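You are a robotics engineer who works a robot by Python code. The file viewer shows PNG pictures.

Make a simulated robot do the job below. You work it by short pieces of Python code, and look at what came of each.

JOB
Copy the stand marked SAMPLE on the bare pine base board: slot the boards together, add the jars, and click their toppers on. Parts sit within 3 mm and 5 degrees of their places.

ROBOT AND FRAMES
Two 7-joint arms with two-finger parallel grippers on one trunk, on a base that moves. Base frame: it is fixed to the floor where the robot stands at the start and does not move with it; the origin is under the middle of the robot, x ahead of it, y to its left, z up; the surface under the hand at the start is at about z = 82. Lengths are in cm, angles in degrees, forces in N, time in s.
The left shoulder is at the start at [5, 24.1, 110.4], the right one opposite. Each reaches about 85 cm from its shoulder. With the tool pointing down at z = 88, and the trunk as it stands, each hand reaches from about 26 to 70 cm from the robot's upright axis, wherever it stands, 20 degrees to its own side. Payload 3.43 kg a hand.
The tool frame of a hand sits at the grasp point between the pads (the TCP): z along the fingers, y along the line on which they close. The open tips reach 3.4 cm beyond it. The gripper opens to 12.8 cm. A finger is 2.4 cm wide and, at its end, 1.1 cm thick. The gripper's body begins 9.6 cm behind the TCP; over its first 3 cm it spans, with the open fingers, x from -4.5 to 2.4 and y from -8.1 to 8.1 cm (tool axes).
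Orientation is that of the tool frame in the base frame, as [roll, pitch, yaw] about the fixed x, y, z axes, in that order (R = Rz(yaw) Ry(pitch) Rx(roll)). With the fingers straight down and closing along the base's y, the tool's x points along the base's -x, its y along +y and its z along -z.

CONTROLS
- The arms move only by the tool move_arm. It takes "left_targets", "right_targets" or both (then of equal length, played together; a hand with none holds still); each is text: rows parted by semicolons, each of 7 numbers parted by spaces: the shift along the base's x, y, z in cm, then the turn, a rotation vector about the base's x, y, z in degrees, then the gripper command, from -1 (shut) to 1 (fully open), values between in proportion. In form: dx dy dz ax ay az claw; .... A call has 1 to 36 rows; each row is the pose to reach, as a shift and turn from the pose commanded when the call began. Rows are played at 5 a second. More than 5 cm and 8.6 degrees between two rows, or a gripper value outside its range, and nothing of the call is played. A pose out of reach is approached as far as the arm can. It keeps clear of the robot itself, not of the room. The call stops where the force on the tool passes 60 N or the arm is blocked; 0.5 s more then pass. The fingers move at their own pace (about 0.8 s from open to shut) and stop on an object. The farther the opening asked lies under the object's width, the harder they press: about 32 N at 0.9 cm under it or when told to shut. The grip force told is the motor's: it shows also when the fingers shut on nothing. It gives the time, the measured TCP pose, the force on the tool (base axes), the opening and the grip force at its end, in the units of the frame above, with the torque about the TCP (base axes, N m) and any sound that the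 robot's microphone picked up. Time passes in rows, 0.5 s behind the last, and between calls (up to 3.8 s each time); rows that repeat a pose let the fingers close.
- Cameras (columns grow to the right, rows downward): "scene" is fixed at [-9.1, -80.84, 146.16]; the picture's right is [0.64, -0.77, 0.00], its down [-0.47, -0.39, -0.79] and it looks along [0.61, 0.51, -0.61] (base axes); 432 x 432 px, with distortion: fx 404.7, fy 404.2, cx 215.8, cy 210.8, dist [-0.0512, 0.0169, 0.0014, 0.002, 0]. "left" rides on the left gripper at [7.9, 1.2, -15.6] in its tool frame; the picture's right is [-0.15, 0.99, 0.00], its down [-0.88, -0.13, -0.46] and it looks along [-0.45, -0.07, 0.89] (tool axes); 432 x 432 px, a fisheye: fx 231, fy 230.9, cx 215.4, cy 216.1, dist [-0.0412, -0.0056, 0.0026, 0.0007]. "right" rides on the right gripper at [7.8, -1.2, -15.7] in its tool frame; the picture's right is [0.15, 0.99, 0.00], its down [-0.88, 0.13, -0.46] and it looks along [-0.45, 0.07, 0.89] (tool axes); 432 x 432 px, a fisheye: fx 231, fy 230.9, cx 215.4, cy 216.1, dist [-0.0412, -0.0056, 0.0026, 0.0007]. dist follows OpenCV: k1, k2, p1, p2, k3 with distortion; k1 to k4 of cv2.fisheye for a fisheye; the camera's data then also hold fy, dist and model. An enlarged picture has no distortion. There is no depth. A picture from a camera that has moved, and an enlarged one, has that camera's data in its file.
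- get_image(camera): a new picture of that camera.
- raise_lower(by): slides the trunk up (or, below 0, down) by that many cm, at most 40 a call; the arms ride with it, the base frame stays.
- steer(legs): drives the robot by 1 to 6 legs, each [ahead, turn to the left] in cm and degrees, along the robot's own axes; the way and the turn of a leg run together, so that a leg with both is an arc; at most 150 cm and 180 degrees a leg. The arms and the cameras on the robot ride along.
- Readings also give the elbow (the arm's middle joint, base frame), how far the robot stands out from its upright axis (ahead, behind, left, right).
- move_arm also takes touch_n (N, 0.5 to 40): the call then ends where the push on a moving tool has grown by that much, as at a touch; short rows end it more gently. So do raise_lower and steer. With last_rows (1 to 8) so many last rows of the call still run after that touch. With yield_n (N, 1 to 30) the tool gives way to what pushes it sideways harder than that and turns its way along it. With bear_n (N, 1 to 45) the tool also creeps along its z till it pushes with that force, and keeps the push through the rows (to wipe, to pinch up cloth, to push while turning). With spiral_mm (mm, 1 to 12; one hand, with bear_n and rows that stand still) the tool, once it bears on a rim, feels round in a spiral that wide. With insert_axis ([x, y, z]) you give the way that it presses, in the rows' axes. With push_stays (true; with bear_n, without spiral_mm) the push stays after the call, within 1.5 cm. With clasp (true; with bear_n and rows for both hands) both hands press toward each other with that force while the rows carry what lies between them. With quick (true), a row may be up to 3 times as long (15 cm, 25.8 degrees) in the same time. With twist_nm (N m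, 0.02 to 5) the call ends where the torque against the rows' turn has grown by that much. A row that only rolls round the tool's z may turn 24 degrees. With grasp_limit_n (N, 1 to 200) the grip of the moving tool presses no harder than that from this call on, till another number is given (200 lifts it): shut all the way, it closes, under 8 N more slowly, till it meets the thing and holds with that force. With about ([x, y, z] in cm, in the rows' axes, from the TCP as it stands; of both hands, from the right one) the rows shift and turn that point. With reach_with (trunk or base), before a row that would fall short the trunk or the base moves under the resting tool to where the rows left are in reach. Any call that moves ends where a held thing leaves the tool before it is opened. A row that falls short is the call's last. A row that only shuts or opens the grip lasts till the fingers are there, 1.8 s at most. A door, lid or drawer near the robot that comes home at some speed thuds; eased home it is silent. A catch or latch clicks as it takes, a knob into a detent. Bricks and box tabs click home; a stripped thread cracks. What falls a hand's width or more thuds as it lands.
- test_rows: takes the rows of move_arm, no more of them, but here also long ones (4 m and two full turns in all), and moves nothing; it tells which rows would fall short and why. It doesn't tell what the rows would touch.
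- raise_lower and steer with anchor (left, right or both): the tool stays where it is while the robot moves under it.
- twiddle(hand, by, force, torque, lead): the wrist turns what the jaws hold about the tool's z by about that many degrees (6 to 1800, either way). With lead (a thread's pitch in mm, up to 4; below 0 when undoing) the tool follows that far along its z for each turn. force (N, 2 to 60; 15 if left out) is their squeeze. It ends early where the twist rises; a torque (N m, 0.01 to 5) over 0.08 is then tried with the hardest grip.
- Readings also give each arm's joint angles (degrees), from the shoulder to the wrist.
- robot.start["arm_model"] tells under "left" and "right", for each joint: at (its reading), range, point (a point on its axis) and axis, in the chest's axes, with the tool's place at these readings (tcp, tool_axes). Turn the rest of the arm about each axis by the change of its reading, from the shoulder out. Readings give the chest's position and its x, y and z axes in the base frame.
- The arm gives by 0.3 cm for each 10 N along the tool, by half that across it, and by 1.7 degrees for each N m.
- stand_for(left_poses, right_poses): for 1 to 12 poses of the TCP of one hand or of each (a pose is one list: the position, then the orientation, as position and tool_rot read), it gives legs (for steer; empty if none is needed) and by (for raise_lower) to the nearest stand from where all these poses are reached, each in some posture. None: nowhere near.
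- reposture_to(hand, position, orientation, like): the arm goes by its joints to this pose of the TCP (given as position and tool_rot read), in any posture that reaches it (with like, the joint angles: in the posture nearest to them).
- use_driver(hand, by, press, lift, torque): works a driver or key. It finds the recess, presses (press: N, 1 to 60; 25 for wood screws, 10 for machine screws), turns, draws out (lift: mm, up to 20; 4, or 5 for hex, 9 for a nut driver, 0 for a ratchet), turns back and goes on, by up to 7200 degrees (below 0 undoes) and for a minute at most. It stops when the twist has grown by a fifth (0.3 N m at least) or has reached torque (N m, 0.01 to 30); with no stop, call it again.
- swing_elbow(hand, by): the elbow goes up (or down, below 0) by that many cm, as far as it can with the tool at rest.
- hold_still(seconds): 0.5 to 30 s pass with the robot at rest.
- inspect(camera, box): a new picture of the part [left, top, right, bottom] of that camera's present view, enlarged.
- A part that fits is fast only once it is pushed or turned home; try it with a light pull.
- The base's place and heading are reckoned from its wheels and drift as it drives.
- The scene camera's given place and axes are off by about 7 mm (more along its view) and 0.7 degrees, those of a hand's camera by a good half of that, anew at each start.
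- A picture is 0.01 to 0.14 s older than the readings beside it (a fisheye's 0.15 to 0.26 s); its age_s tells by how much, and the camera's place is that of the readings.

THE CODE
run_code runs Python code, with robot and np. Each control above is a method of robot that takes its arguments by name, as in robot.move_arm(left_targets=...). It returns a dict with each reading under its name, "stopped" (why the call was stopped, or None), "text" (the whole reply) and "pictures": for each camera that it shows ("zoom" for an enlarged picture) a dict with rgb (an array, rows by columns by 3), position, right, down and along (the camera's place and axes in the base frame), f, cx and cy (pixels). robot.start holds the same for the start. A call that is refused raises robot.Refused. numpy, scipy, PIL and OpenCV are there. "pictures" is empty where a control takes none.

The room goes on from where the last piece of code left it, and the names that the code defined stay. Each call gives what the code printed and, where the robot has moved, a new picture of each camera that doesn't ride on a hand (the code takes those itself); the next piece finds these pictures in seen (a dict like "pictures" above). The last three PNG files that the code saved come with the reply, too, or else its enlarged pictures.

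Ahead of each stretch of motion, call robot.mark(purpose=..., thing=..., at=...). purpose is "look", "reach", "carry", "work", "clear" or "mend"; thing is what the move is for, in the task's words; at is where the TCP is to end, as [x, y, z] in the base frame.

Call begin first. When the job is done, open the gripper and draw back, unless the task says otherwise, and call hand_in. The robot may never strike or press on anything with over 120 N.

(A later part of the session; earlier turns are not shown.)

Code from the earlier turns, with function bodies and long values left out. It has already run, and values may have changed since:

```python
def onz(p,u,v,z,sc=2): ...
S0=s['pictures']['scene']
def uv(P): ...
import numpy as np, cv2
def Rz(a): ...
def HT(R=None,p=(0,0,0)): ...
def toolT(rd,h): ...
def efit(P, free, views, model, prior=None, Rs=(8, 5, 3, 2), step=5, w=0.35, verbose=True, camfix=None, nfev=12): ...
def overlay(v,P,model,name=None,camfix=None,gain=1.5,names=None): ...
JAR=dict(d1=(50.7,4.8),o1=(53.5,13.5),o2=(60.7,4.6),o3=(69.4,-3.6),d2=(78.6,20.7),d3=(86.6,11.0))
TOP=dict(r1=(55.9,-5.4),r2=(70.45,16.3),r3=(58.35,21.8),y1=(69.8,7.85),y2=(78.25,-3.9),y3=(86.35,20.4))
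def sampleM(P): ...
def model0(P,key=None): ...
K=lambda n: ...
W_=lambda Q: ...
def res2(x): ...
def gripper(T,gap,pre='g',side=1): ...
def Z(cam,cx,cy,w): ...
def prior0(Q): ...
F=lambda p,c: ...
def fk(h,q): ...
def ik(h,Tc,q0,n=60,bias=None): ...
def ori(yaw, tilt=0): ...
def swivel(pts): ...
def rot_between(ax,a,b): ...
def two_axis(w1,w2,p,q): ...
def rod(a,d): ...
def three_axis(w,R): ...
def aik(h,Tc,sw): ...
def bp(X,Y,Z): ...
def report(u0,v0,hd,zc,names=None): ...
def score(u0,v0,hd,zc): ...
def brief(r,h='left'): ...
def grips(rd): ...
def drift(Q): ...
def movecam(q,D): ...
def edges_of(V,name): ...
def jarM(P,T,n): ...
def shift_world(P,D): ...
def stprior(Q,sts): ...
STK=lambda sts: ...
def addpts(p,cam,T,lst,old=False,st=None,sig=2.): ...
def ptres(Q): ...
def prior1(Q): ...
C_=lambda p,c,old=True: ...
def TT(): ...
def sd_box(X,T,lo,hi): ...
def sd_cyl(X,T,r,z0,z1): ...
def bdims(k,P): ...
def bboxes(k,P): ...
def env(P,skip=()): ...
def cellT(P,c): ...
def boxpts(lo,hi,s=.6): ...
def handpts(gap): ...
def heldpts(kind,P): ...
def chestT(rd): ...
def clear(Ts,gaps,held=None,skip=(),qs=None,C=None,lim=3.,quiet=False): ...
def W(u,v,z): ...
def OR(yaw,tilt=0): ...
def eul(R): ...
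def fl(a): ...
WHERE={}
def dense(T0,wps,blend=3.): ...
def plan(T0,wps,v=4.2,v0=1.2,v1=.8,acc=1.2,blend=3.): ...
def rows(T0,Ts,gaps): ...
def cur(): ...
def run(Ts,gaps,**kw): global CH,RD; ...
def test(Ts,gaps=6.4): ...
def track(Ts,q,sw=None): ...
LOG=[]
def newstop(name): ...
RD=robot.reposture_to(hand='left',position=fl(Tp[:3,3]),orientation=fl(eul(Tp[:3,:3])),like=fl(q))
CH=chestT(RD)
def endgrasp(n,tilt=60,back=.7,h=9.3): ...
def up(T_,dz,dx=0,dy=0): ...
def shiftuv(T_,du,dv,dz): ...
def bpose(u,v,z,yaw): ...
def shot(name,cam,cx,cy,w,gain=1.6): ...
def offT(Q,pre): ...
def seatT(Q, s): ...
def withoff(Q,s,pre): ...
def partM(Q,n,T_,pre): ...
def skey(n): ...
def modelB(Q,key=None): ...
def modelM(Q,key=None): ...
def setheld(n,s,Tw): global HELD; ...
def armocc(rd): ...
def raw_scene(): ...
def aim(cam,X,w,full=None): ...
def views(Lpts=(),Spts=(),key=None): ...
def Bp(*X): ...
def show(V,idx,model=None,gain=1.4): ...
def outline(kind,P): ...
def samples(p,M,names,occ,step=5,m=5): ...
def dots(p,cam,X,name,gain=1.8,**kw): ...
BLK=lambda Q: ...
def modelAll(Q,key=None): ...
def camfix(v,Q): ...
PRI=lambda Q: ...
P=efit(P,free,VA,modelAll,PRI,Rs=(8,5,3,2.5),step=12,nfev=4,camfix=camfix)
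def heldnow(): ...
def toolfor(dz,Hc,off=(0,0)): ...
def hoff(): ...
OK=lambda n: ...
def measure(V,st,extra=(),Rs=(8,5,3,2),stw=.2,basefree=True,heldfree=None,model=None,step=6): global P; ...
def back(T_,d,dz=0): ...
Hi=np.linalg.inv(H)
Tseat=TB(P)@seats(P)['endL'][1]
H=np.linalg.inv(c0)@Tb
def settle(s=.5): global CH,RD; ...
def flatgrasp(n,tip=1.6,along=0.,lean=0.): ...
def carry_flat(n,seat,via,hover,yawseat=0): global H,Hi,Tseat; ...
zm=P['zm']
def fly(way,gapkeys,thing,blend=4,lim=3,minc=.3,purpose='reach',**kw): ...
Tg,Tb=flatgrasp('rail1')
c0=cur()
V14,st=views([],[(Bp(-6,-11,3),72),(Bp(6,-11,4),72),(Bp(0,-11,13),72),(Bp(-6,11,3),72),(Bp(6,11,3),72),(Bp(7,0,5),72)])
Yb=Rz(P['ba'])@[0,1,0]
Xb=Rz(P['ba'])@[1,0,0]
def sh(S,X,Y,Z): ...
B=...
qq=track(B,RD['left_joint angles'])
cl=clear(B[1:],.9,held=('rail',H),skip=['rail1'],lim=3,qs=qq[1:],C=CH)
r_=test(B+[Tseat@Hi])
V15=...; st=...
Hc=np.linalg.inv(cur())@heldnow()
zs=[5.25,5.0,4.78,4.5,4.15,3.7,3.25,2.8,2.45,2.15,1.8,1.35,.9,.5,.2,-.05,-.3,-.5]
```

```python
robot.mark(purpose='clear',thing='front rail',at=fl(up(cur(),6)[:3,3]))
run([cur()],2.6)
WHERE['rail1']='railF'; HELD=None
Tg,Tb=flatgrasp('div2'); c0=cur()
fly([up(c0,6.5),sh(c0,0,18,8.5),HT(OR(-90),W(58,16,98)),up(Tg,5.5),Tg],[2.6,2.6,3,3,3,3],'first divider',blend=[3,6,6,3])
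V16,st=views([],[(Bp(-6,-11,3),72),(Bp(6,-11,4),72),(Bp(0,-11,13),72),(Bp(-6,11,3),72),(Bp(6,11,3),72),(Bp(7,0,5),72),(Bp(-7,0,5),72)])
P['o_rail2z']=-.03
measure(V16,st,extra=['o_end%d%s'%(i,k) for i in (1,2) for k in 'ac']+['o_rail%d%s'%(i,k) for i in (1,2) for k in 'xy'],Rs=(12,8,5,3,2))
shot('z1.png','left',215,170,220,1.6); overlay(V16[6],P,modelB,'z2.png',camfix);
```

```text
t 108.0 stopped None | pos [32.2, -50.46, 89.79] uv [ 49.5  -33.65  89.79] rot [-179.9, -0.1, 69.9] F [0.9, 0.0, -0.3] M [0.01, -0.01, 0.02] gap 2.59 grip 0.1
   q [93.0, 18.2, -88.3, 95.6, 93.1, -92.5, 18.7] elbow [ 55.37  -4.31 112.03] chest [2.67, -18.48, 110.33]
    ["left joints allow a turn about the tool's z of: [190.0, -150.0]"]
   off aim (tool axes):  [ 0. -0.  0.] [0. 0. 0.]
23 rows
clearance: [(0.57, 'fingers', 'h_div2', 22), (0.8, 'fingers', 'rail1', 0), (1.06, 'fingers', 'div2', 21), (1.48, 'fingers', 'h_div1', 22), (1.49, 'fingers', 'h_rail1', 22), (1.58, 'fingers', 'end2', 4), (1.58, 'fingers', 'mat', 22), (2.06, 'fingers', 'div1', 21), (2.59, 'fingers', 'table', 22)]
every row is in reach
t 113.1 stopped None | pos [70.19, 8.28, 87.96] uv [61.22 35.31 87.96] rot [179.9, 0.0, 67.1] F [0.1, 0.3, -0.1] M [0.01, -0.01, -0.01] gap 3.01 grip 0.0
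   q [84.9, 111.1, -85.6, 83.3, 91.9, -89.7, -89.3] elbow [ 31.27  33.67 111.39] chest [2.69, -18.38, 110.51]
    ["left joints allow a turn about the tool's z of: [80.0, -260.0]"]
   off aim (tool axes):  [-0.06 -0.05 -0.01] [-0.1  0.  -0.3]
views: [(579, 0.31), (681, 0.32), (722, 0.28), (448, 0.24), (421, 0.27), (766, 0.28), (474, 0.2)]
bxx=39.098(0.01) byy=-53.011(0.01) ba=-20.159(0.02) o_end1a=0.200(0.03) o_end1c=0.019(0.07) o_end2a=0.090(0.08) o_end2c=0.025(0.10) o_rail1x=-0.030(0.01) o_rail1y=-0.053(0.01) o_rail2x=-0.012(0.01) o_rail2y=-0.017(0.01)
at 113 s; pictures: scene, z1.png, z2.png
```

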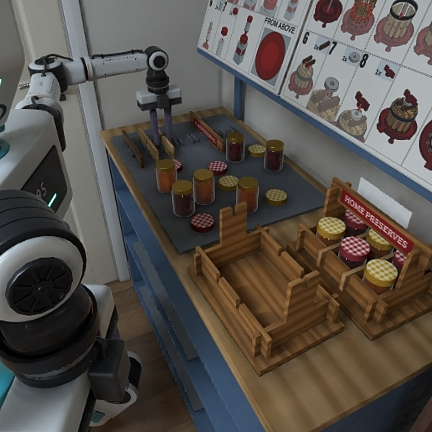

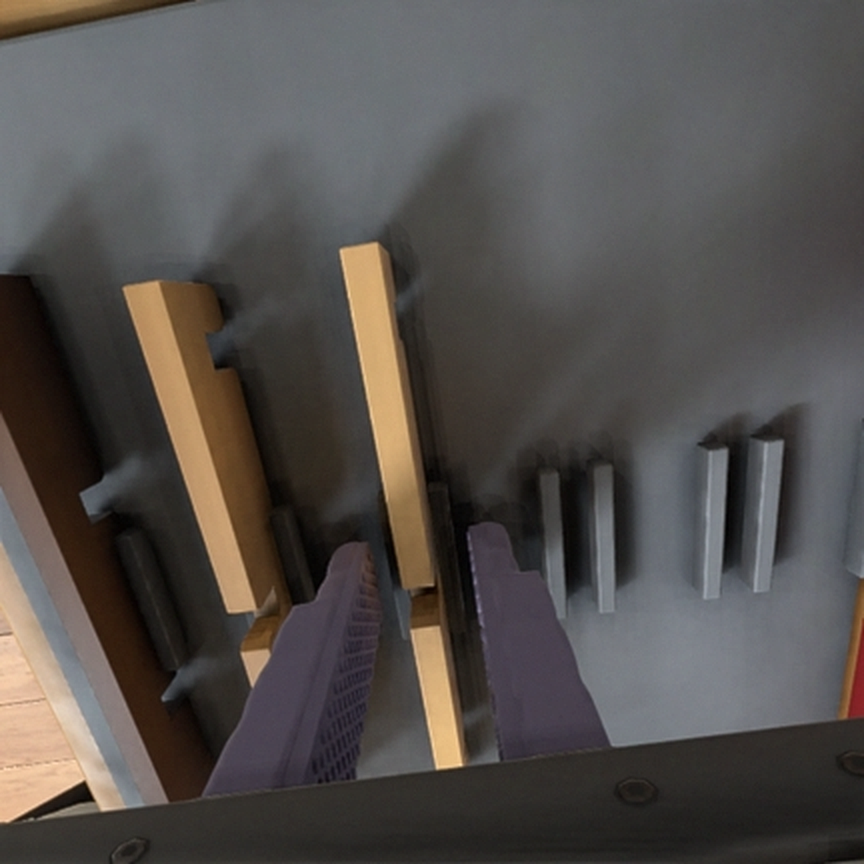

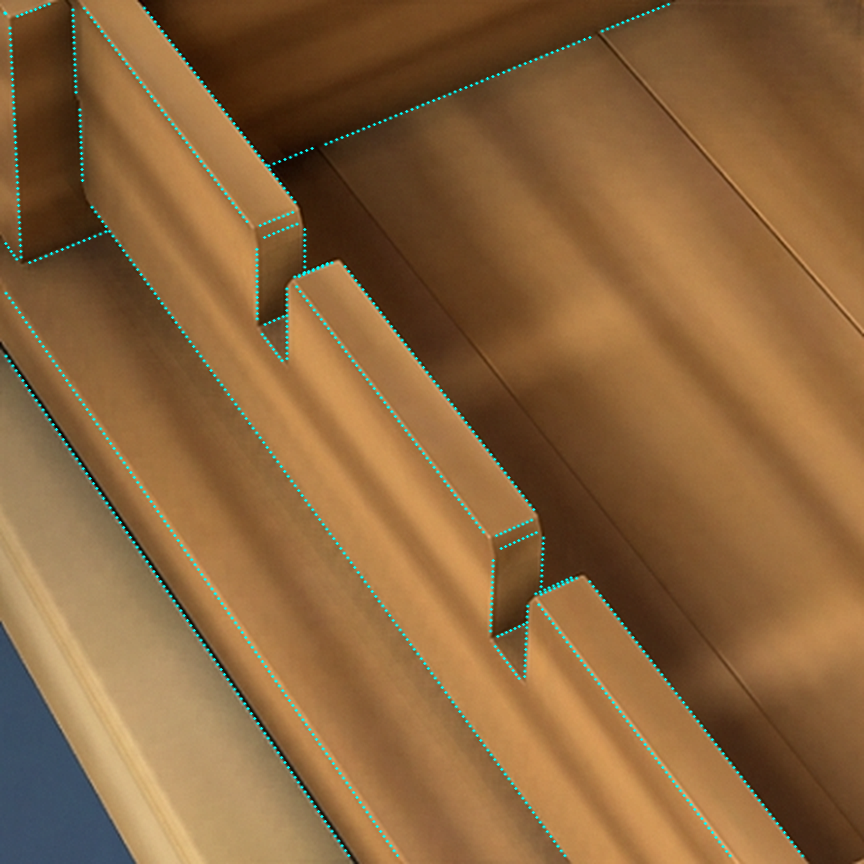

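```python
p=shot('z1.png','scene',200,190,110)
overlay(dict(p=p,cam='S',occ={}),P,modelM,'z2.png',camfix)
print(RD['text'])
A_,ph=plan(LOGT:=toolT(LOG[-2],'left'),[up(LOGT,6.5),sh(LOGT,0,18,8.5),HT(OR(-90),W(58,16,98)),up(Tg,5.5),Tg],blend=[3,6,6,3],v0=1.,v1=.5,acc=1.1)
for T_ in A_[::2]:
    print(uv(T_[:3,3])[0],[(sw,max([round(m) for q,m,_ in aik('left',np.linalg.inv(CH)@T_,sw) if q[4]>0]+[-1])) for sw in (30,60,80,100,120)])
```

```text
t: 113.1
left_position: [70.19, 8.28, 87.96]
left_tool_rot: [179.9, 0.0, 67.1]
left_ft_force: [0.1, 0.3, -0.1]
left_moment: [0.01, -0.01, -0.01]
left_finger_gap: 3.01
left_finger_force: 0.0
left_joint angles: [84.9, 111.1, -85.6, 83.3, 91.9, -89.7, -89.3]
left_elbow: [42.02, 18.59, 111.39]
right_position: [-2.32, -62.25, 106.71]
right_tool_rot: [-179.9, 0.1, 128.6]
right_ft_force: [-0.6, -1.4, 0.3]
right_moment: [-0.02, 0.01, -0.02]
right_finger_gap: 12.78
right_finger_force: 0.0
right_joint angles: [-6.2, 119.2, 34.2, 121.1, -51.5, 95.1, -136.4]
right_elbow: [-31.83, -56.38, 126.14]
left joints allow a turn about the tool's z of: [80.0, -260.0]
trunk travel left (down, up): [-27.5, 12.6]
robot x, y, heading: [2.8, -18.51, -51.4]
stands out: [35.9, 28.0, 79.1, 58.0]
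chest position: [2.69, -18.38, 110.51]
chest axes: [[0.6252, -0.7804, 0.0], [0.7804, 0.6252, 0.0001], [-0.0001, 0.0, 1.0]]
[ 49.5  -33.65  91.29] [(30, 10), (60, 33), (80, 29), (100, 14), (120, -1)]
[ 49.43 -32.24  96.15] [(30, 11), (60, 35), (80, 24), (100, 9), (120, -1)]
[ 49.01 -24.4   97.32] [(30, 6), (60, 31), (80, 24), (100, 8), (120, -1)]
[ 48.99 -16.31  98.08] [(30, -1), (60, 21), (80, 21), (100, 7), (120, -1)]
[50.71 -8.4  98.22] [(30, -1), (60, 15), (80, 15), (100, 7), (120, -1)]
[53.06 -0.55 98.15] [(30, -1), (60, 15), (80, 15), (100, 8), (120, -1)]
[55.4   7.3  98.08] [(30, -1), (60, 19), (80, 20), (100, 7), (120, -1)]
[57.61 15.15 97.77] [(30, -1), (60, 18), (80, 24), (100, 8), (120, -1)]
[59.19 23.02 96.35] [(30, 3), (60, 19), (80, 25), (100, 9), (120, -1)]
[60.51 30.89 94.5 ] [(30, 10), (60, 23), (80, 26), (100, 11), (120, -1)]
[61.27 35.35 91.02] [(30, 18), (60, 28), (80, 28), (100, 15), (120, 2)]
[61.27 35.37 87.95] [(30, 21), (60, 31), (80, 31), (100, 17), (120, 4)]
at 113 s; pictures: z1.png, z2.png
```

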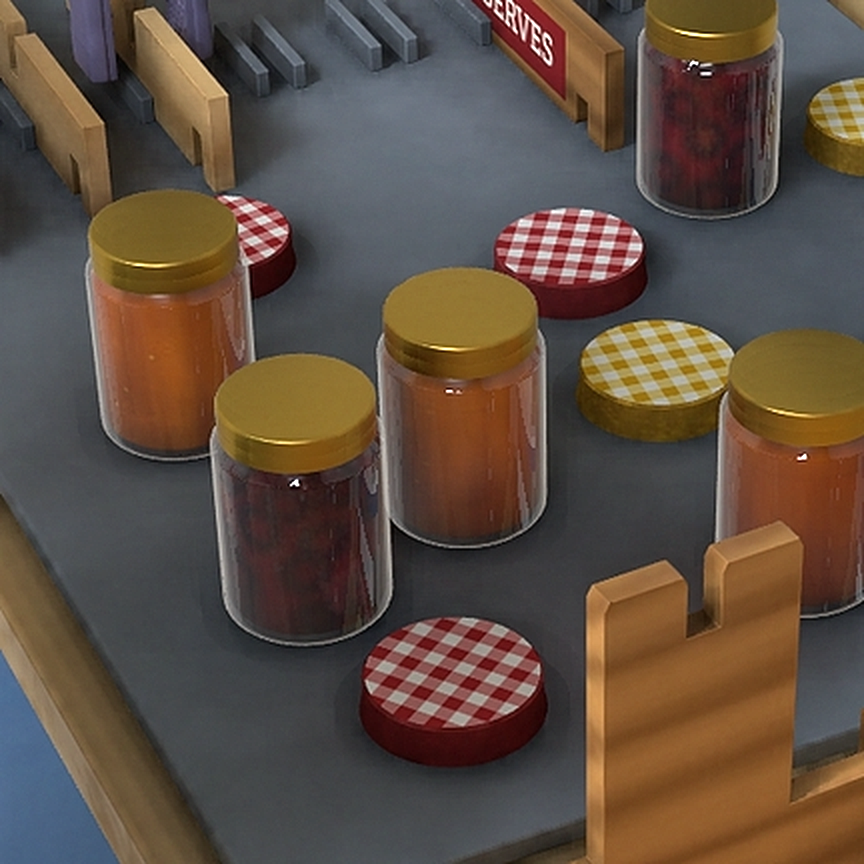

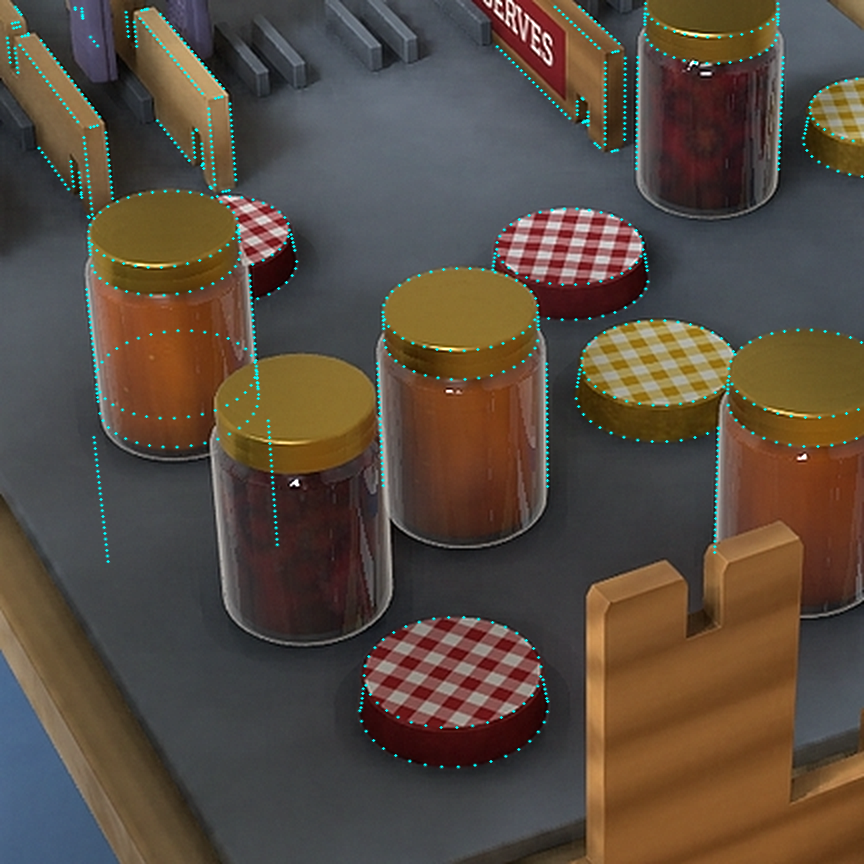

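```python
print('old',uv([P['d1x'],P['d1y'],0]))
P['d1x'],P['d1y']=onz(camfix(dict(p=p,cam='S'),P),295,399,P['zm']+P['hJ'])[:2]
def matcheck(names=None,Rs=(10,6,3,2),img='z3.png'):
    global P
    names=[n for n in (names or list(JAR)+list(TOP)) if n not in WHERE and not(HELD and HELD[0]==n)]
    GL,GS=armocc(RD); P0=dict(P)
    V=[dict(p=aim('scene',[P[n+'x'],P[n+'y'],P['zm']+(5 if n in JAR else 1)],72,S0),cam='S',occ=GS,names=['c_lid'+n,'c_jar'+n,'c_top'+n]) for n in names]
    def mdl(Q,k): return {**modelM(Q),**{'x_'+a:b for a,b in modelB(Q).items() if a.startswith('p_')}}
    P=efit(P,[n+k for n in names for k in 'xy'],V,mdl,None,Rs=Rs,step=5,nfev=4,camfix=camfix,verbose=False)
    print({n:(uv([P[n+'x'],P[n+'y'],0])[0,:2].round(2).tolist(),round(float(np.hypot(P[n+'x']-P0[n+'x'],P[n+'y']-P0[n+'y'])),2)) for n in names})
    if img: overlay(dict(p=Z('scene',222,180,150),cam='S',occ=GS),P,mdl,img,camfix)
matcheck(img='z1.png')
```

```text
old [[51.18  3.17  0.  ]]
{'d1': ([54.05, 0.12], 0.03), 'o1': ([53.96, 11.89], 0.02), 'o2': ([60.92, 2.67], 0.02), 'o3': ([69.27, -5.76], 0.0), 'd2': ([78.58, 18.14], 0.01), 'd3': ([86.37, 8.51], 0.01), 'r1': ([56.01, -7.13], 0.01), 'r2': ([70.64, 14.35], 0.01), 'r3': ([58.98, 21.22], 0.02), 'y1': ([69.97, 5.72], 0.01), 'y2': ([78.07, -5.93], 0.03), 'y3': ([86.49, 18.31], 0.01)}
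at 113 s; pictures: z1.png
```

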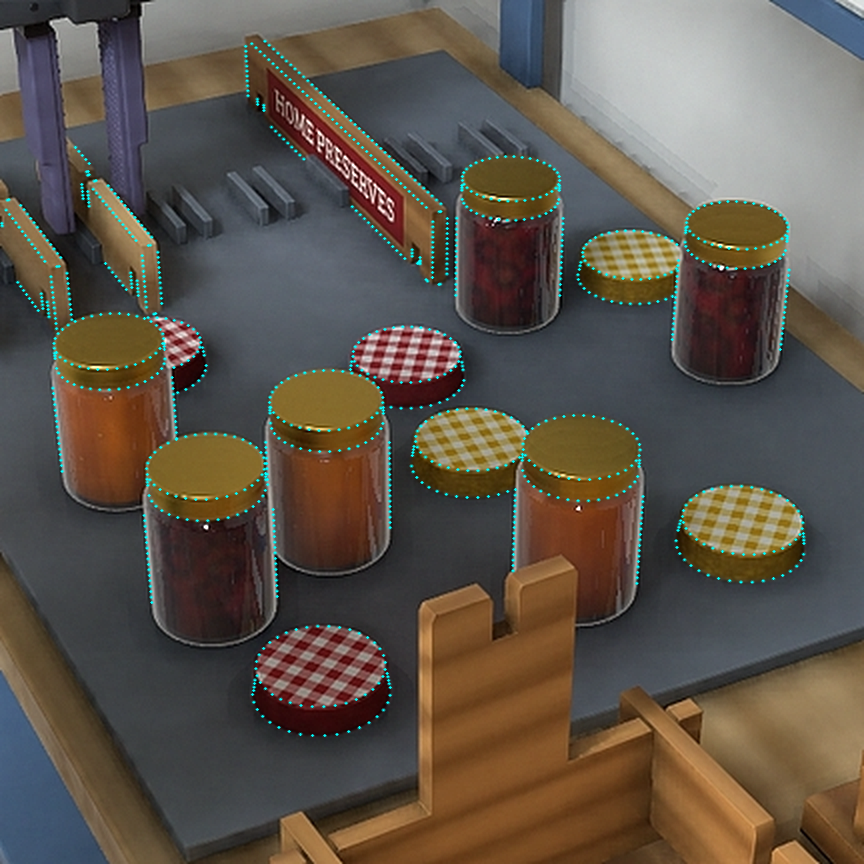

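```python
B,ph=carry_flat('div2','divR',lambda S:[bpose(61,32,zm+9,0),bpose(61,2,zm+15,-35),sh(S,0,17,15.2),sh(S,0,7.5,15),sh(S,0,0,10)],4.7)
print(len(B)); qq=track(B,RD['left_joint angles']); cl=clear(B[1:],.9,held=('div',H),skip=['div2'],lim=3,qs=qq[1:],C=CH); clear([Tseat@Hi],2.6,skip=['div2']); r_=test(B+[Tseat@Hi])
assert 'every row' in r_['text'] and cl[0][0]>.4
run([cur()],0)
assert .6<RD['left_finger_gap']<1.
robot.mark(purpose='carry',thing='first divider',at=fl((Tseat@Hi)[:3,3]))
run(B,0); settle()
setheld('div2','divR',cur()@H)
V17,st=views([(Bp(7.3,-3.6,7),100),(Bp(2,-3.6,8),110),(Bp(5,9,6),130),(Bp(5,-11,6),130),(Bp(14,-3,4),130),(Bp(-7,0,6),130)],[(Bp(-7.3,-3.6,8),72),(Bp(7.3,-3.6,8),72),(Bp(0,-3.6,8),72),(Bp(-6,11,3),72),(Bp(-8,-13,0),72)])
for k in ('tx','ty','tz'): P[st+k]=P['st15'+k]
measure(V17,st,Rs=(16,10,5,3,2))
show(V17,[0,6,7])
```

```text
26
clearance: [(0.55, 'held', 'rail1', 24), (0.55, 'held', 'rail2', 24), (1.96, 'held', 'h_div2', 0), (1.99, 'held', 'end2', 17), (2.67, 'held', 'r3', 0)]
clearance: [(1.22, 'body', 'end1', 0)]
left hand would fall short: row 20, 21, 22, 23, 24, 25, 26, 27 (row 20: joint 1, 2 at its end (1 is at the shoulder); short by 2.2 cm and 0.0 degrees; another posture of the arm reaches the last pose; with reach_with the robot looks for a place from which the rows are in reach)
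Traceback (most recent call last):
  File "code74", line 4, in <module>
    assert 'every row' in r_['text'] and cl[0][0]>.4
           ^^^^^^^^^^^^^^^^^^^^^^^^^^^^^^^^^^^^^^^^^
AssertionError
at 113 s; pictures: scene
```

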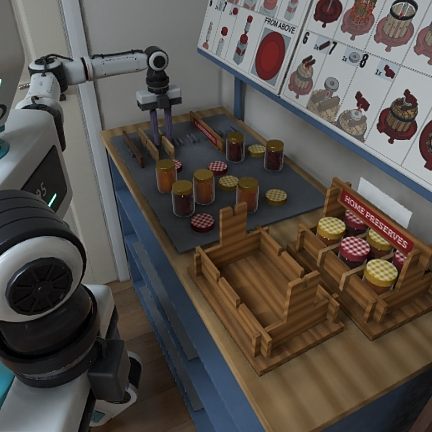

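```python
def rotS(S,a): return HT(None,S[:3,3])@HT(Rz(a))@HT(S[:3,:3])
opts={'late rise':lambda S:[bpose(61,32,zm+9,0),bpose(60,4,zm+10.5,-40),sh(S,1,27,10.5),sh(S,0,19,15.2),sh(S,0,8,15),sh(S,0,0,10)],
'beside':lambda S:[bpose(61,32,zm+9,0),bpose(62.5,4,zm+10.5,0),rotS(sh(S,6.5,19,8),90),rotS(sh(S,5.5,6,7.5),80),rotS(sh(S,1,2.5,7.2),25)]}
for k,f in opts.items():
    B,ph=carry_flat('div2','divR',f,4.7); print(k,len(B)); cl=clear(B[1:],.9,held=('div',H),skip=['div2'],lim=3); r_=test(B+[Tseat@Hi])
```

```text
late rise 27
clearance: [(0.55, 'held', 'rail1', 25), (0.55, 'held', 'rail2', 25), (1.99, 'held', 'end2', 18), (2.04, 'held', 'h_div2', 0), (2.07, 'held', 'o1', 5), (2.31, 'held', 'd1', 7), (2.49, 'held', 'o2', 8), (2.7, 'held', 'r3', 0)]
every row is in reach
beside 32
clearance: [(0.55, 'held', 'rail1', 30), (0.55, 'held', 'rail2', 30), (1.27, 'fingers', 'end2', 15), (2.01, 'held', 'h_div2', 0), (2.11, 'held', 'o2', 6), (2.69, 'held', 'r3', 0), (2.77, 'held', 'end2', 15)]
every row is in reach
at 113 s; pictures: scene
```

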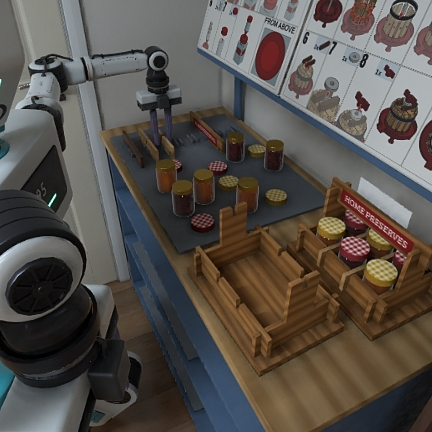

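```python
B,ph=carry_flat('div2','divR',opts['late rise'],4.7)
run([cur()],0)
assert .6<RD['left_finger_gap']<1.
robot.mark(purpose='carry',thing='first divider',at=fl((Tseat@Hi)[:3,3]))
run(B,0); settle()
setheld('div2','divR',cur()@H)
V17,st=views([(Bp(7.3,-3.6,7),100),(Bp(2,-3.6,8),110),(Bp(5,9,6),130),(Bp(5,-11,6),130),(Bp(14,-3,4),130),(Bp(-7,0,6),130)],[(Bp(-7.3,-3.6,8),72),(Bp(7.3,-3.6,8),72),(Bp(0,-3.6,8),72),(Bp(-6,11,3),72),(Bp(-8,-13,0),72)])
for k in ('tx','ty','tz'): P[st+k]=P['st15'+k]
measure(V17,st,Rs=(16,10,5,3,2))
show(V17,[0,6,7])
```

```text
t 114.0 stopped None | pos [70.19, 8.3, 87.94] uv [61.22 35.33 87.94] rot [179.9, 0.0, 66.5] F [1.2, 0.6, -0.4] M [-0.02, 0.02, 0.01] gap 0.84 grip 32.1
   q [84.8, 111.1, -85.6, 83.3, 91.9, -89.7, -89.8] elbow [ 31.27  33.67 111.39] chest [2.7, -18.38, 110.51]
    ["left joints allow a turn about the tool's z of: [80.0, -260.0]"]
   off aim (tool axes):  [ 0.02 -0.01  0.02] [ 0.  -0.   0.6]
t 119.8 stopped None | pos [37.98, -56.29, 95.22] uv [ 57.11 -36.73  95.22] rot [179.9, -0.1, -19.6] F [-0.3, 0.0, 0.6] M [0.0, -0.03, 0.0] gap 0.84 grip 31.6
   q [104.2, 12.3, -95.9, 72.4, 104.1, -91.5, -88.7] elbow [ 54.16  -6.95 117.75] chest [2.6, -18.46, 110.1]
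    ["left joints allow a turn about the tool's z of: [80.0, -280.0]"]
   off aim (tool axes):  [ 0.14 -0.14  0.05] [ 0.    0.1  -0.25]
settled by [ 0.01 -0.01 -0.01] [ 0.1  0.  -0.1] F [0.1, -0.3, -0.6]
predicted held offset [ 0.16  0.15  4.64  0.1  -0.1   0.35]
views: [(481, 0.4), (188, 0.33), (485, 0.26), (496, 0.29), (1006, 0.26), (54, 0.12), (571, 0.24), (611, 0.24), (437, 0.28), (486, 0.19), (424, 0.34)]
Hx=-0.029(0.02) Hy=0.194(0.02) Hz=4.768(0.02) Ha=0.199(0.15) Hb=0.202(0.14) Hc=0.862(0.09) st17tx=-0.228(0.03) st17ty=-0.129(0.02) st17tz=0.150(0.02) st17rx=0.062(0.04) st17ry=-0.118(0.06) st17rz=-0.111(0.04) bxx=39.098(0.00) byy=-53.007(0.00) ba=-20.156(0.02)
at 120 s; pictures: scene, z1.png, z2.png, z3.png
```

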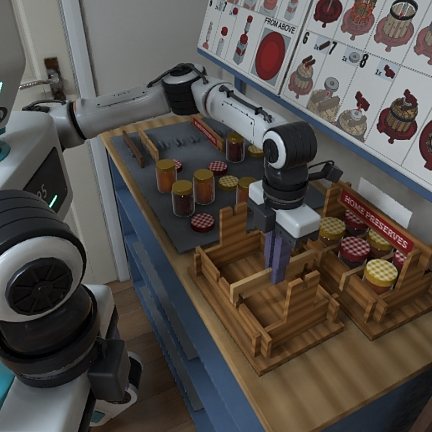

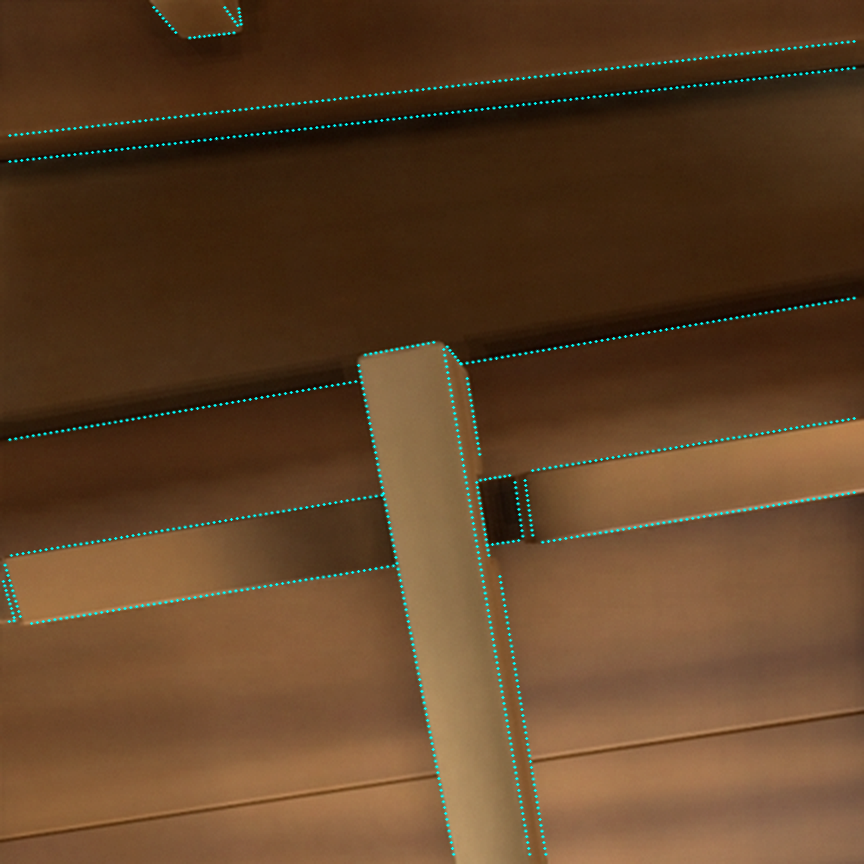

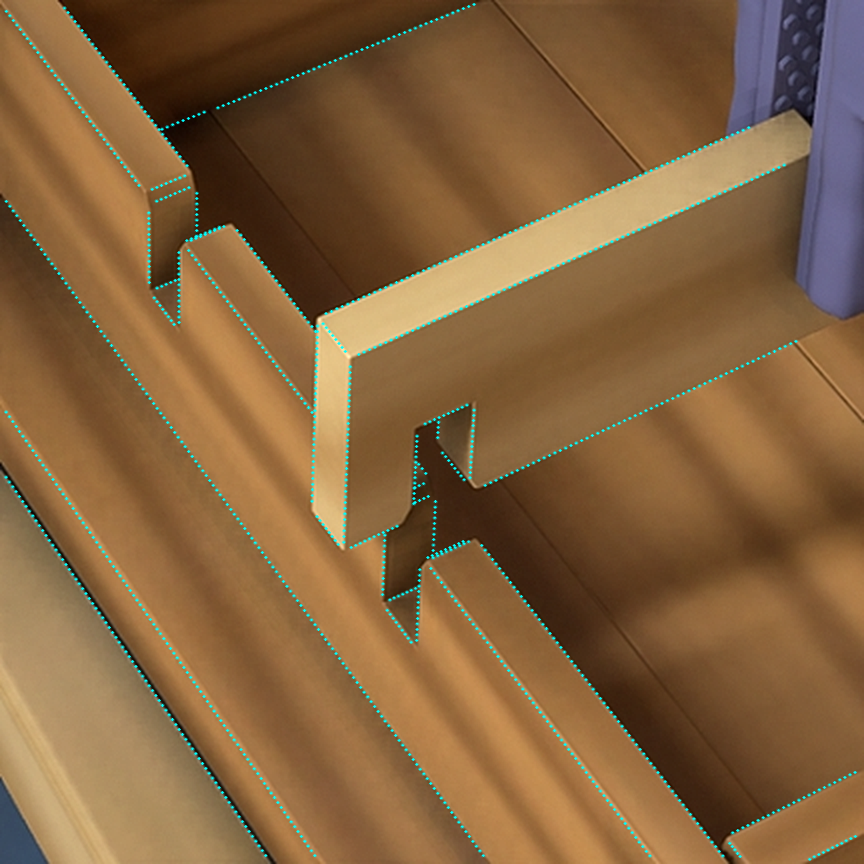

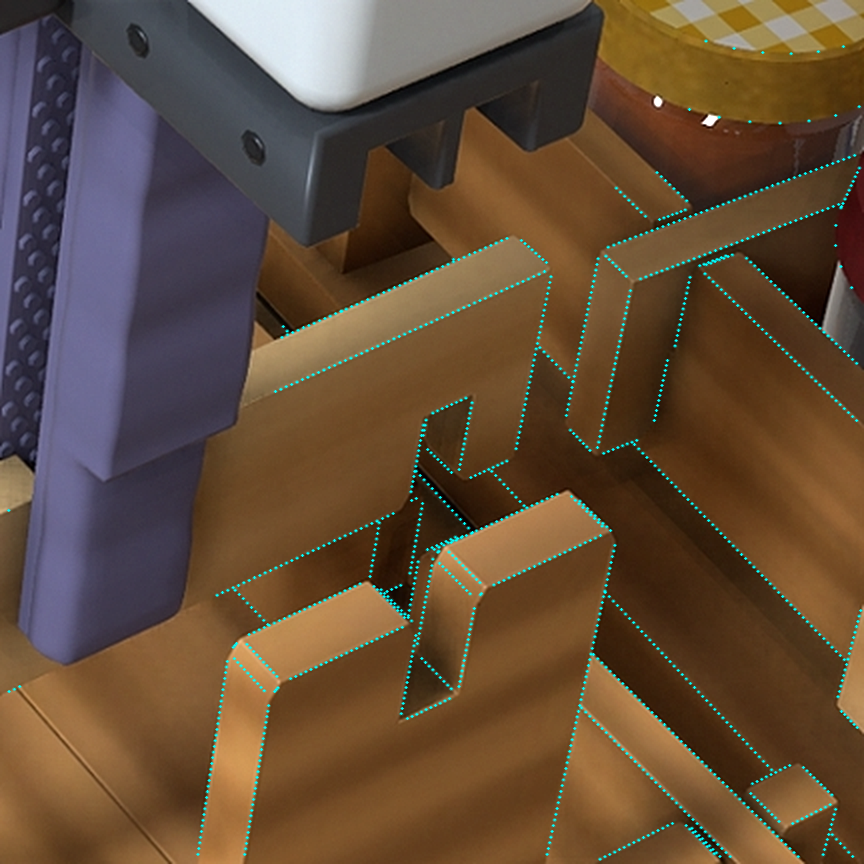

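```python
Hc=np.linalg.inv(cur())@heldnow()
zs=[4.62,4.42,4.2,3.95,3.6,3.15,2.7,2.3,2.0,1.7,1.3,.85,.45,.15,-.1,-.35,-.55]
run([toolfor(z,Hc,(-.02,-.035)) for z in zs],0,touch_n=9); hoff()
shot('z2.png','scene',265,275,130);
```

```text
t 124.5 stopped stopped in row 17 (left hand): the force on the tool changed by as much as was asked; the commanded pose now lies on the row's line, as far along as the tool got | pos [37.85, -56.66, 90.51] uv [ 57.14 -37.12  90.51] rot [180.0, 0.0, -20.4] F [0.6, -0.5, 0.8] M [0.0, -0.08, -0.03] gap 0.84 grip 31.9
   q [99.3, 12.3, -97.1, 73.6, 100.2, -87.6, -88.5] elbow [ 54.24  -7.18 114.77] chest [2.59, -18.46, 110.1]
    ["left joints allow a turn about the tool's z of: [80.0, -280.0]", "stopped in row 17 (left hand): the force on the tool changed by as much as was asked; the commanded pose now lies on the row's line, as far along as the tool got"]
   off aim (tool axes):  [ 0.01  0.17 -0.62] [ 0.2  -0.3   0.04]
   held offset by arm [-0.04 -0.19  0.07] [ 0.2   0.3  -0.04] F in stand axes [ 0.74 -0.26  0.8 ]
at 124 s; pictures: scene, z2.png
```

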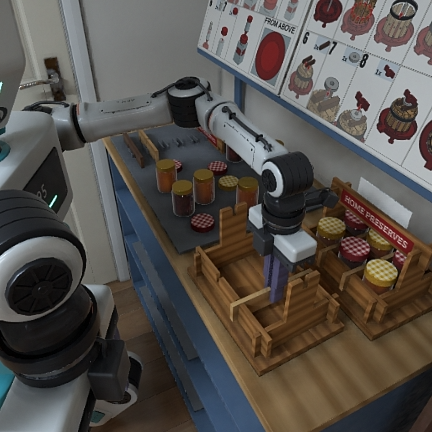

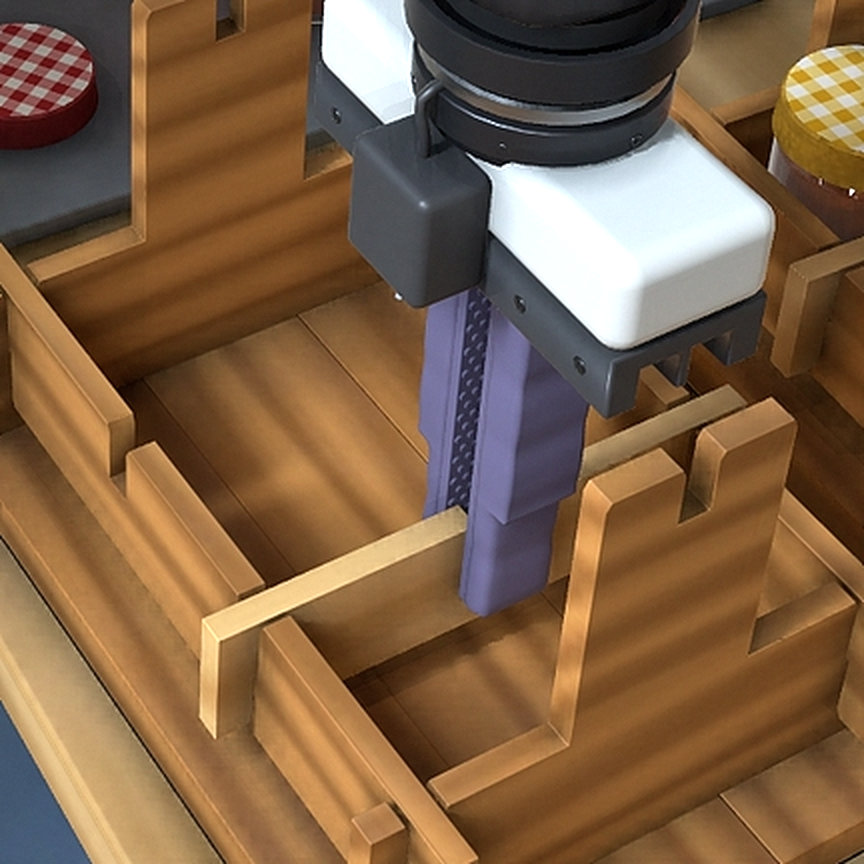

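```python
robot.mark(purpose='clear',thing='first divider',at=fl(up(cur(),5)[:3,3]))
run([cur()],2.6)
WHERE['div2']='divR'; HELD=None
Tg,Tb=flatgrasp('div1'); c0=cur()
fly([up(c0,5.5),rotS(sh(c0,7,12,7.5),12),HT(OR(-125),W(61,2,98)),HT(OR(-90),W(56.5,28,96)),up(Tg,4.5),Tg],[2.6,2.6,2.6,3,3,3,3],'second divider',blend=[2.5,5,8,4,2])
V18,st=views([],[(Bp(-6,-11,3),72),(Bp(6,-11,4),72),(Bp(-6,11,3),72),(Bp(6,11,3),72),(Bp(7,0,5),72),(Bp(-7,0,5),72),(Bp(0,-3,5),72)])
measure(V18,st,extra=['o_div2'+k for k in 'xyc']+['o_rail%d%s'%(i,k) for i in (1,2) for k in 'xy'],Rs=(12,8,5,3,2))
shot('z1.png','left',215,170,220,1.6); overlay(V18[6],P,modelB,'z2.png',camfix);
```

```text
t 125.0 stopped None | pos [37.83, -56.66, 90.51] uv [ 57.12 -37.13  90.51] rot [180.0, 0.0, -20.4] F [0.4, -1.4, -0.1] M [0.02, -0.01, -0.01] gap 2.65 grip 0.0
   q [99.3, 12.3, -97.1, 73.6, 100.2, -87.6, -88.5] elbow [ 54.24  -7.18 114.77] chest [2.6, -18.47, 110.1]
    ["left joints allow a turn about the tool's z of: [80.0, -280.0]"]
   off aim (tool axes):  [-0.02  0.01  0.  ] [-0.  0.  0.]
23 rows
clearance: [(0.57, 'fingers', 'h_div1', 22), (0.64, 'fingers', 'div2', 0), (1.06, 'fingers', 'div1', 21), (1.48, 'fingers', 'h_div2', 22), (1.48, 'fingers', 'h_spine', 22), (1.58, 'fingers', 'mat', 22), (1.74, 'fingers', 'end2', 5), (2.06, 'fingers', 'spine', 21), (2.59, 'fingers', 'table', 22), (2.65, 'body', 'end1', 0)]
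every row is in reach
t 130.0 stopped None | pos [65.51, 10.45, 87.73] uv [56.07 35.46 87.73] rot [179.9, -0.1, 66.5] F [0.3, -0.4, 0.2] M [0.0, 0.01, -0.01] gap 3.02 grip 0.1
   q [83.2, 121.1, -85.3, 94.3, 93.2, -88.4, -88.9] elbow [ 25.82  33.98 112.05] chest [2.59, -18.47, 110.05]
    ["left joints allow a turn about the tool's z of: [80.0, -260.0]"]
   off aim (tool axes):  [ 0.11 -0.1   0.22] [-0.1   0.1   0.19]
views: [(612, 0.29), (696, 0.27), (446, 0.2), (421, 0.27), (889, 0.25), (576, 0.18), (615, 0.23)]
bxx=39.099(0.00) byy=-53.012(0.00) ba=-20.151(0.02) o_div2x=-0.032(0.01) o_div2y=-0.109(0.01) o_div2c=-0.077(0.06) o_rail1x=-0.032(0.01) o_rail1y=-0.063(0.01) o_rail2x=-0.010(0.01) o_rail2y=-0.058(0.01)
at 130 s; pictures: scene, z1.png, z2.png
```

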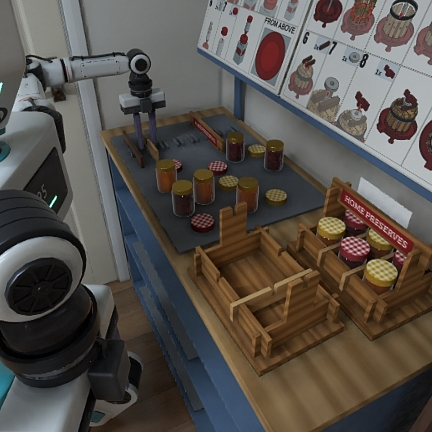

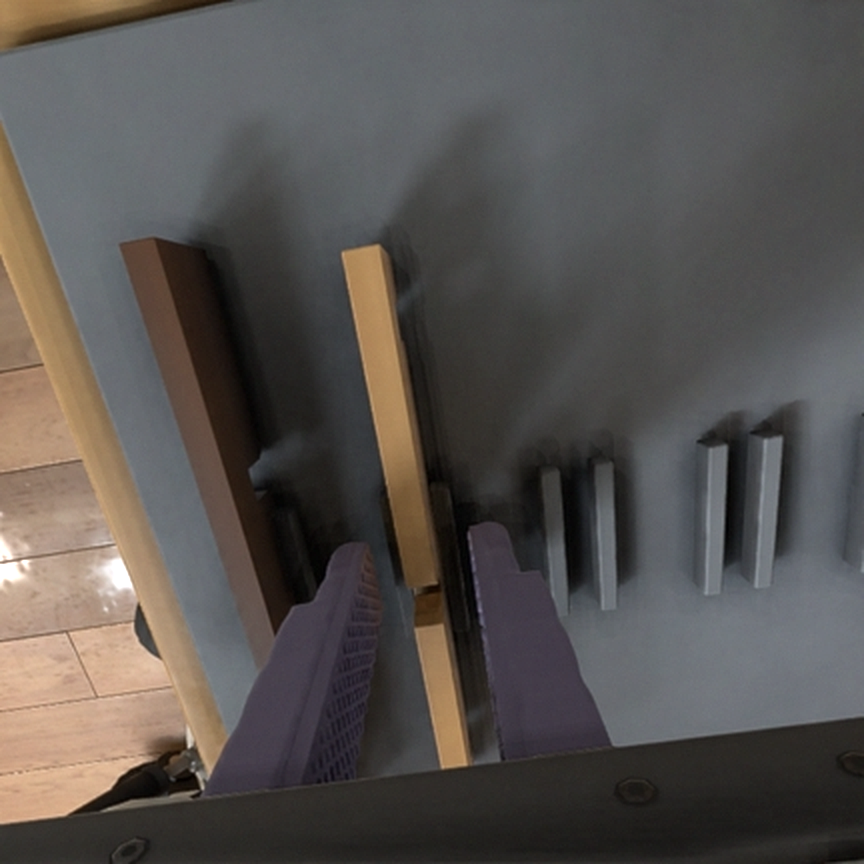

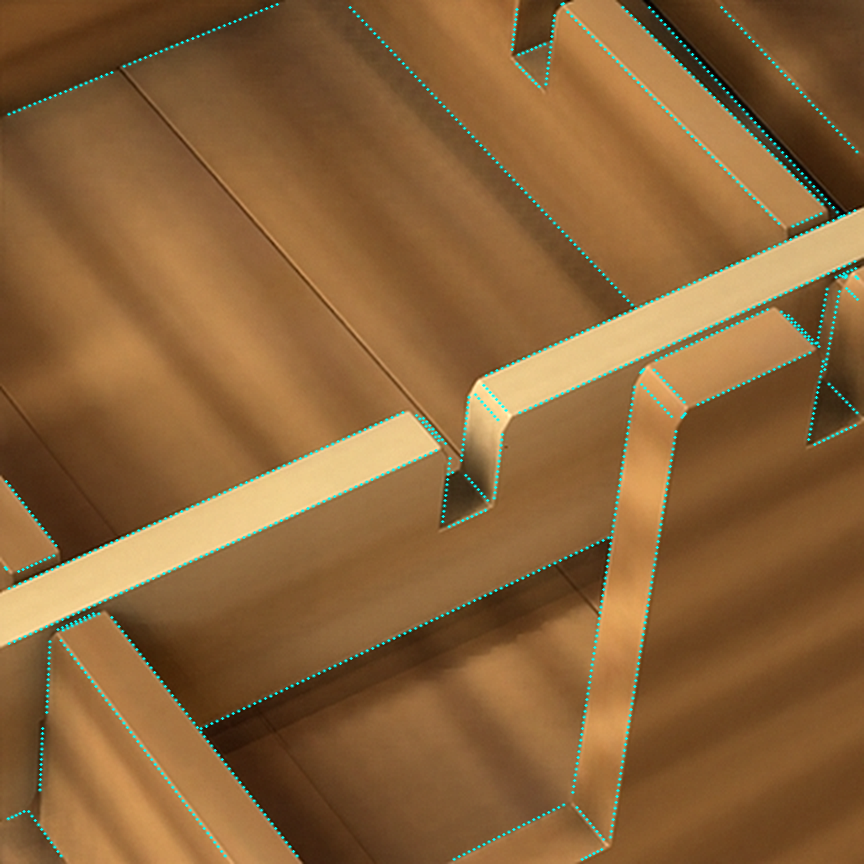

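```python
B,ph=carry_flat('div1','divL',lambda S:[bpose(57,32,zm+9,0),bpose(60,4,zm+10.5,-40),sh(S,1,19.7,10.5),sh(S,0,12,15.2),sh(S,0,2.5,15),sh(S,0,0,10)],4.7)
print(len(B)); cl=clear(B[1:],.9,held=('div',H),skip=['div1'],lim=3); clear([Tseat@Hi],2.6,skip=['div1']); r_=test(B+[Tseat@Hi])
assert 'every row' in r_['text'] and cl[0][0]>.4
run([cur()],0)
assert .6<RD['left_finger_gap']<1.
robot.mark(purpose='carry',thing='second divider',at=fl((Tseat@Hi)[:3,3]))
run(B,0); settle()
setheld('div1','divL',cur()@H)
V19,st=views([(Bp(7.3,3.6,7),100),(Bp(2,3.6,8),110),(Bp(5,11,6),130),(Bp(5,-7,6),130),(Bp(14,3,4),130),(Bp(-7,0,6),130)],[(Bp(-7.3,3.6,8),72),(Bp(7.3,3.6,8),72),(Bp(0,3.6,8),72),(Bp(-6,11,3),72),(Bp(-8,-13,0),72)])
for k in ('tx','ty','tz'): P[st+k]=P['st17'+k]
measure(V19,st,Rs=(16,10,5,3,2))
show(V19,[0,6,7])
```

```text
26
clearance: [(0.55, 'held', 'rail1', 24), (0.55, 'held', 'rail2', 24), (1.67, 'held', 'o1', 4), (1.98, 'held', 'h_div1', 0), (2.15, 'held', 'end2', 18), (2.28, 'held', 'd1', 7), (2.5, 'held', 'o2', 8), (2.8, 'held', 'r3', 0)]
clearance: [(0.93, 'body', 'end2', 0)]
every row is in reach
t 130.8 stopped None | pos [65.54, 10.43, 87.73] uv [56.1  35.45 87.73] rot [179.8, -0.1, 66.5] F [0.6, -0.3, -0.1] M [0.01, 0.0, -0.01] gap 0.82 grip 31.8
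   q [83.2, 121.1, -85.3, 94.3, 93.2, -88.4, -88.8] elbow [ 25.82  33.98 112.05] chest [2.6, -18.47, 110.05]
    ["left joints allow a turn about the tool's z of: [80.0, -260.0]"]
   off aim (tool axes):  [-0.01  0.04  0.  ] [-0.1 -0.  -0. ]
t 136.5 stopped None | pos [40.51, -49.62, 95.09] uv [ 56.81 -29.6   95.09] rot [179.8, -0.2, -20.0] F [-0.6, 0.1, 0.1] M [0.03, 0.02, 0.0] gap 0.81 grip 31.9
   q [104.1, 26.4, -94.0, 90.2, 102.4, -92.1, -85.1] elbow [ 55.51   0.7  117.14] chest [2.6, -18.47, 110.12]
    ["left joints allow a turn about the tool's z of: [80.0, -280.0]"]
   off aim (tool axes):  [ 0.05  0.08 -0.05] [-0.1   0.1  -0.34]
settled by [ 0.01  0.   -0.04] [-0. -0.  0.] F [1.3, -0.4, -0.3]
predicted held offset [ 0.07 -0.09  4.71 -0.1  -0.1   0.34]
views: [(528, 0.33), (253, 0.4), (372, 0.37), (754, 0.42), (831, 0.3), (159, 0.65), (628, 0.18), (583, 0.36), (430, 0.34), (546, 0.18), (425, 0.33)]
Hx=0.034(0.02) Hy=0.128(0.02) Hz=4.704(0.02) Ha=0.082(0.16) Hb=0.252(0.15) Hc=0.428(0.11) st19tx=-0.271(0.03) st19ty=-0.270(0.02) st19tz=-0.033(0.01) st19rx=-0.151(0.05) st19ry=-0.057(0.05) st19rz=-0.120(0.04) bxx=39.099(0.00) byy=-53.006(0.00) ba=-20.150(0.02)
at 137 s; pictures: scene, z1.png, z2.png, z3.png
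```

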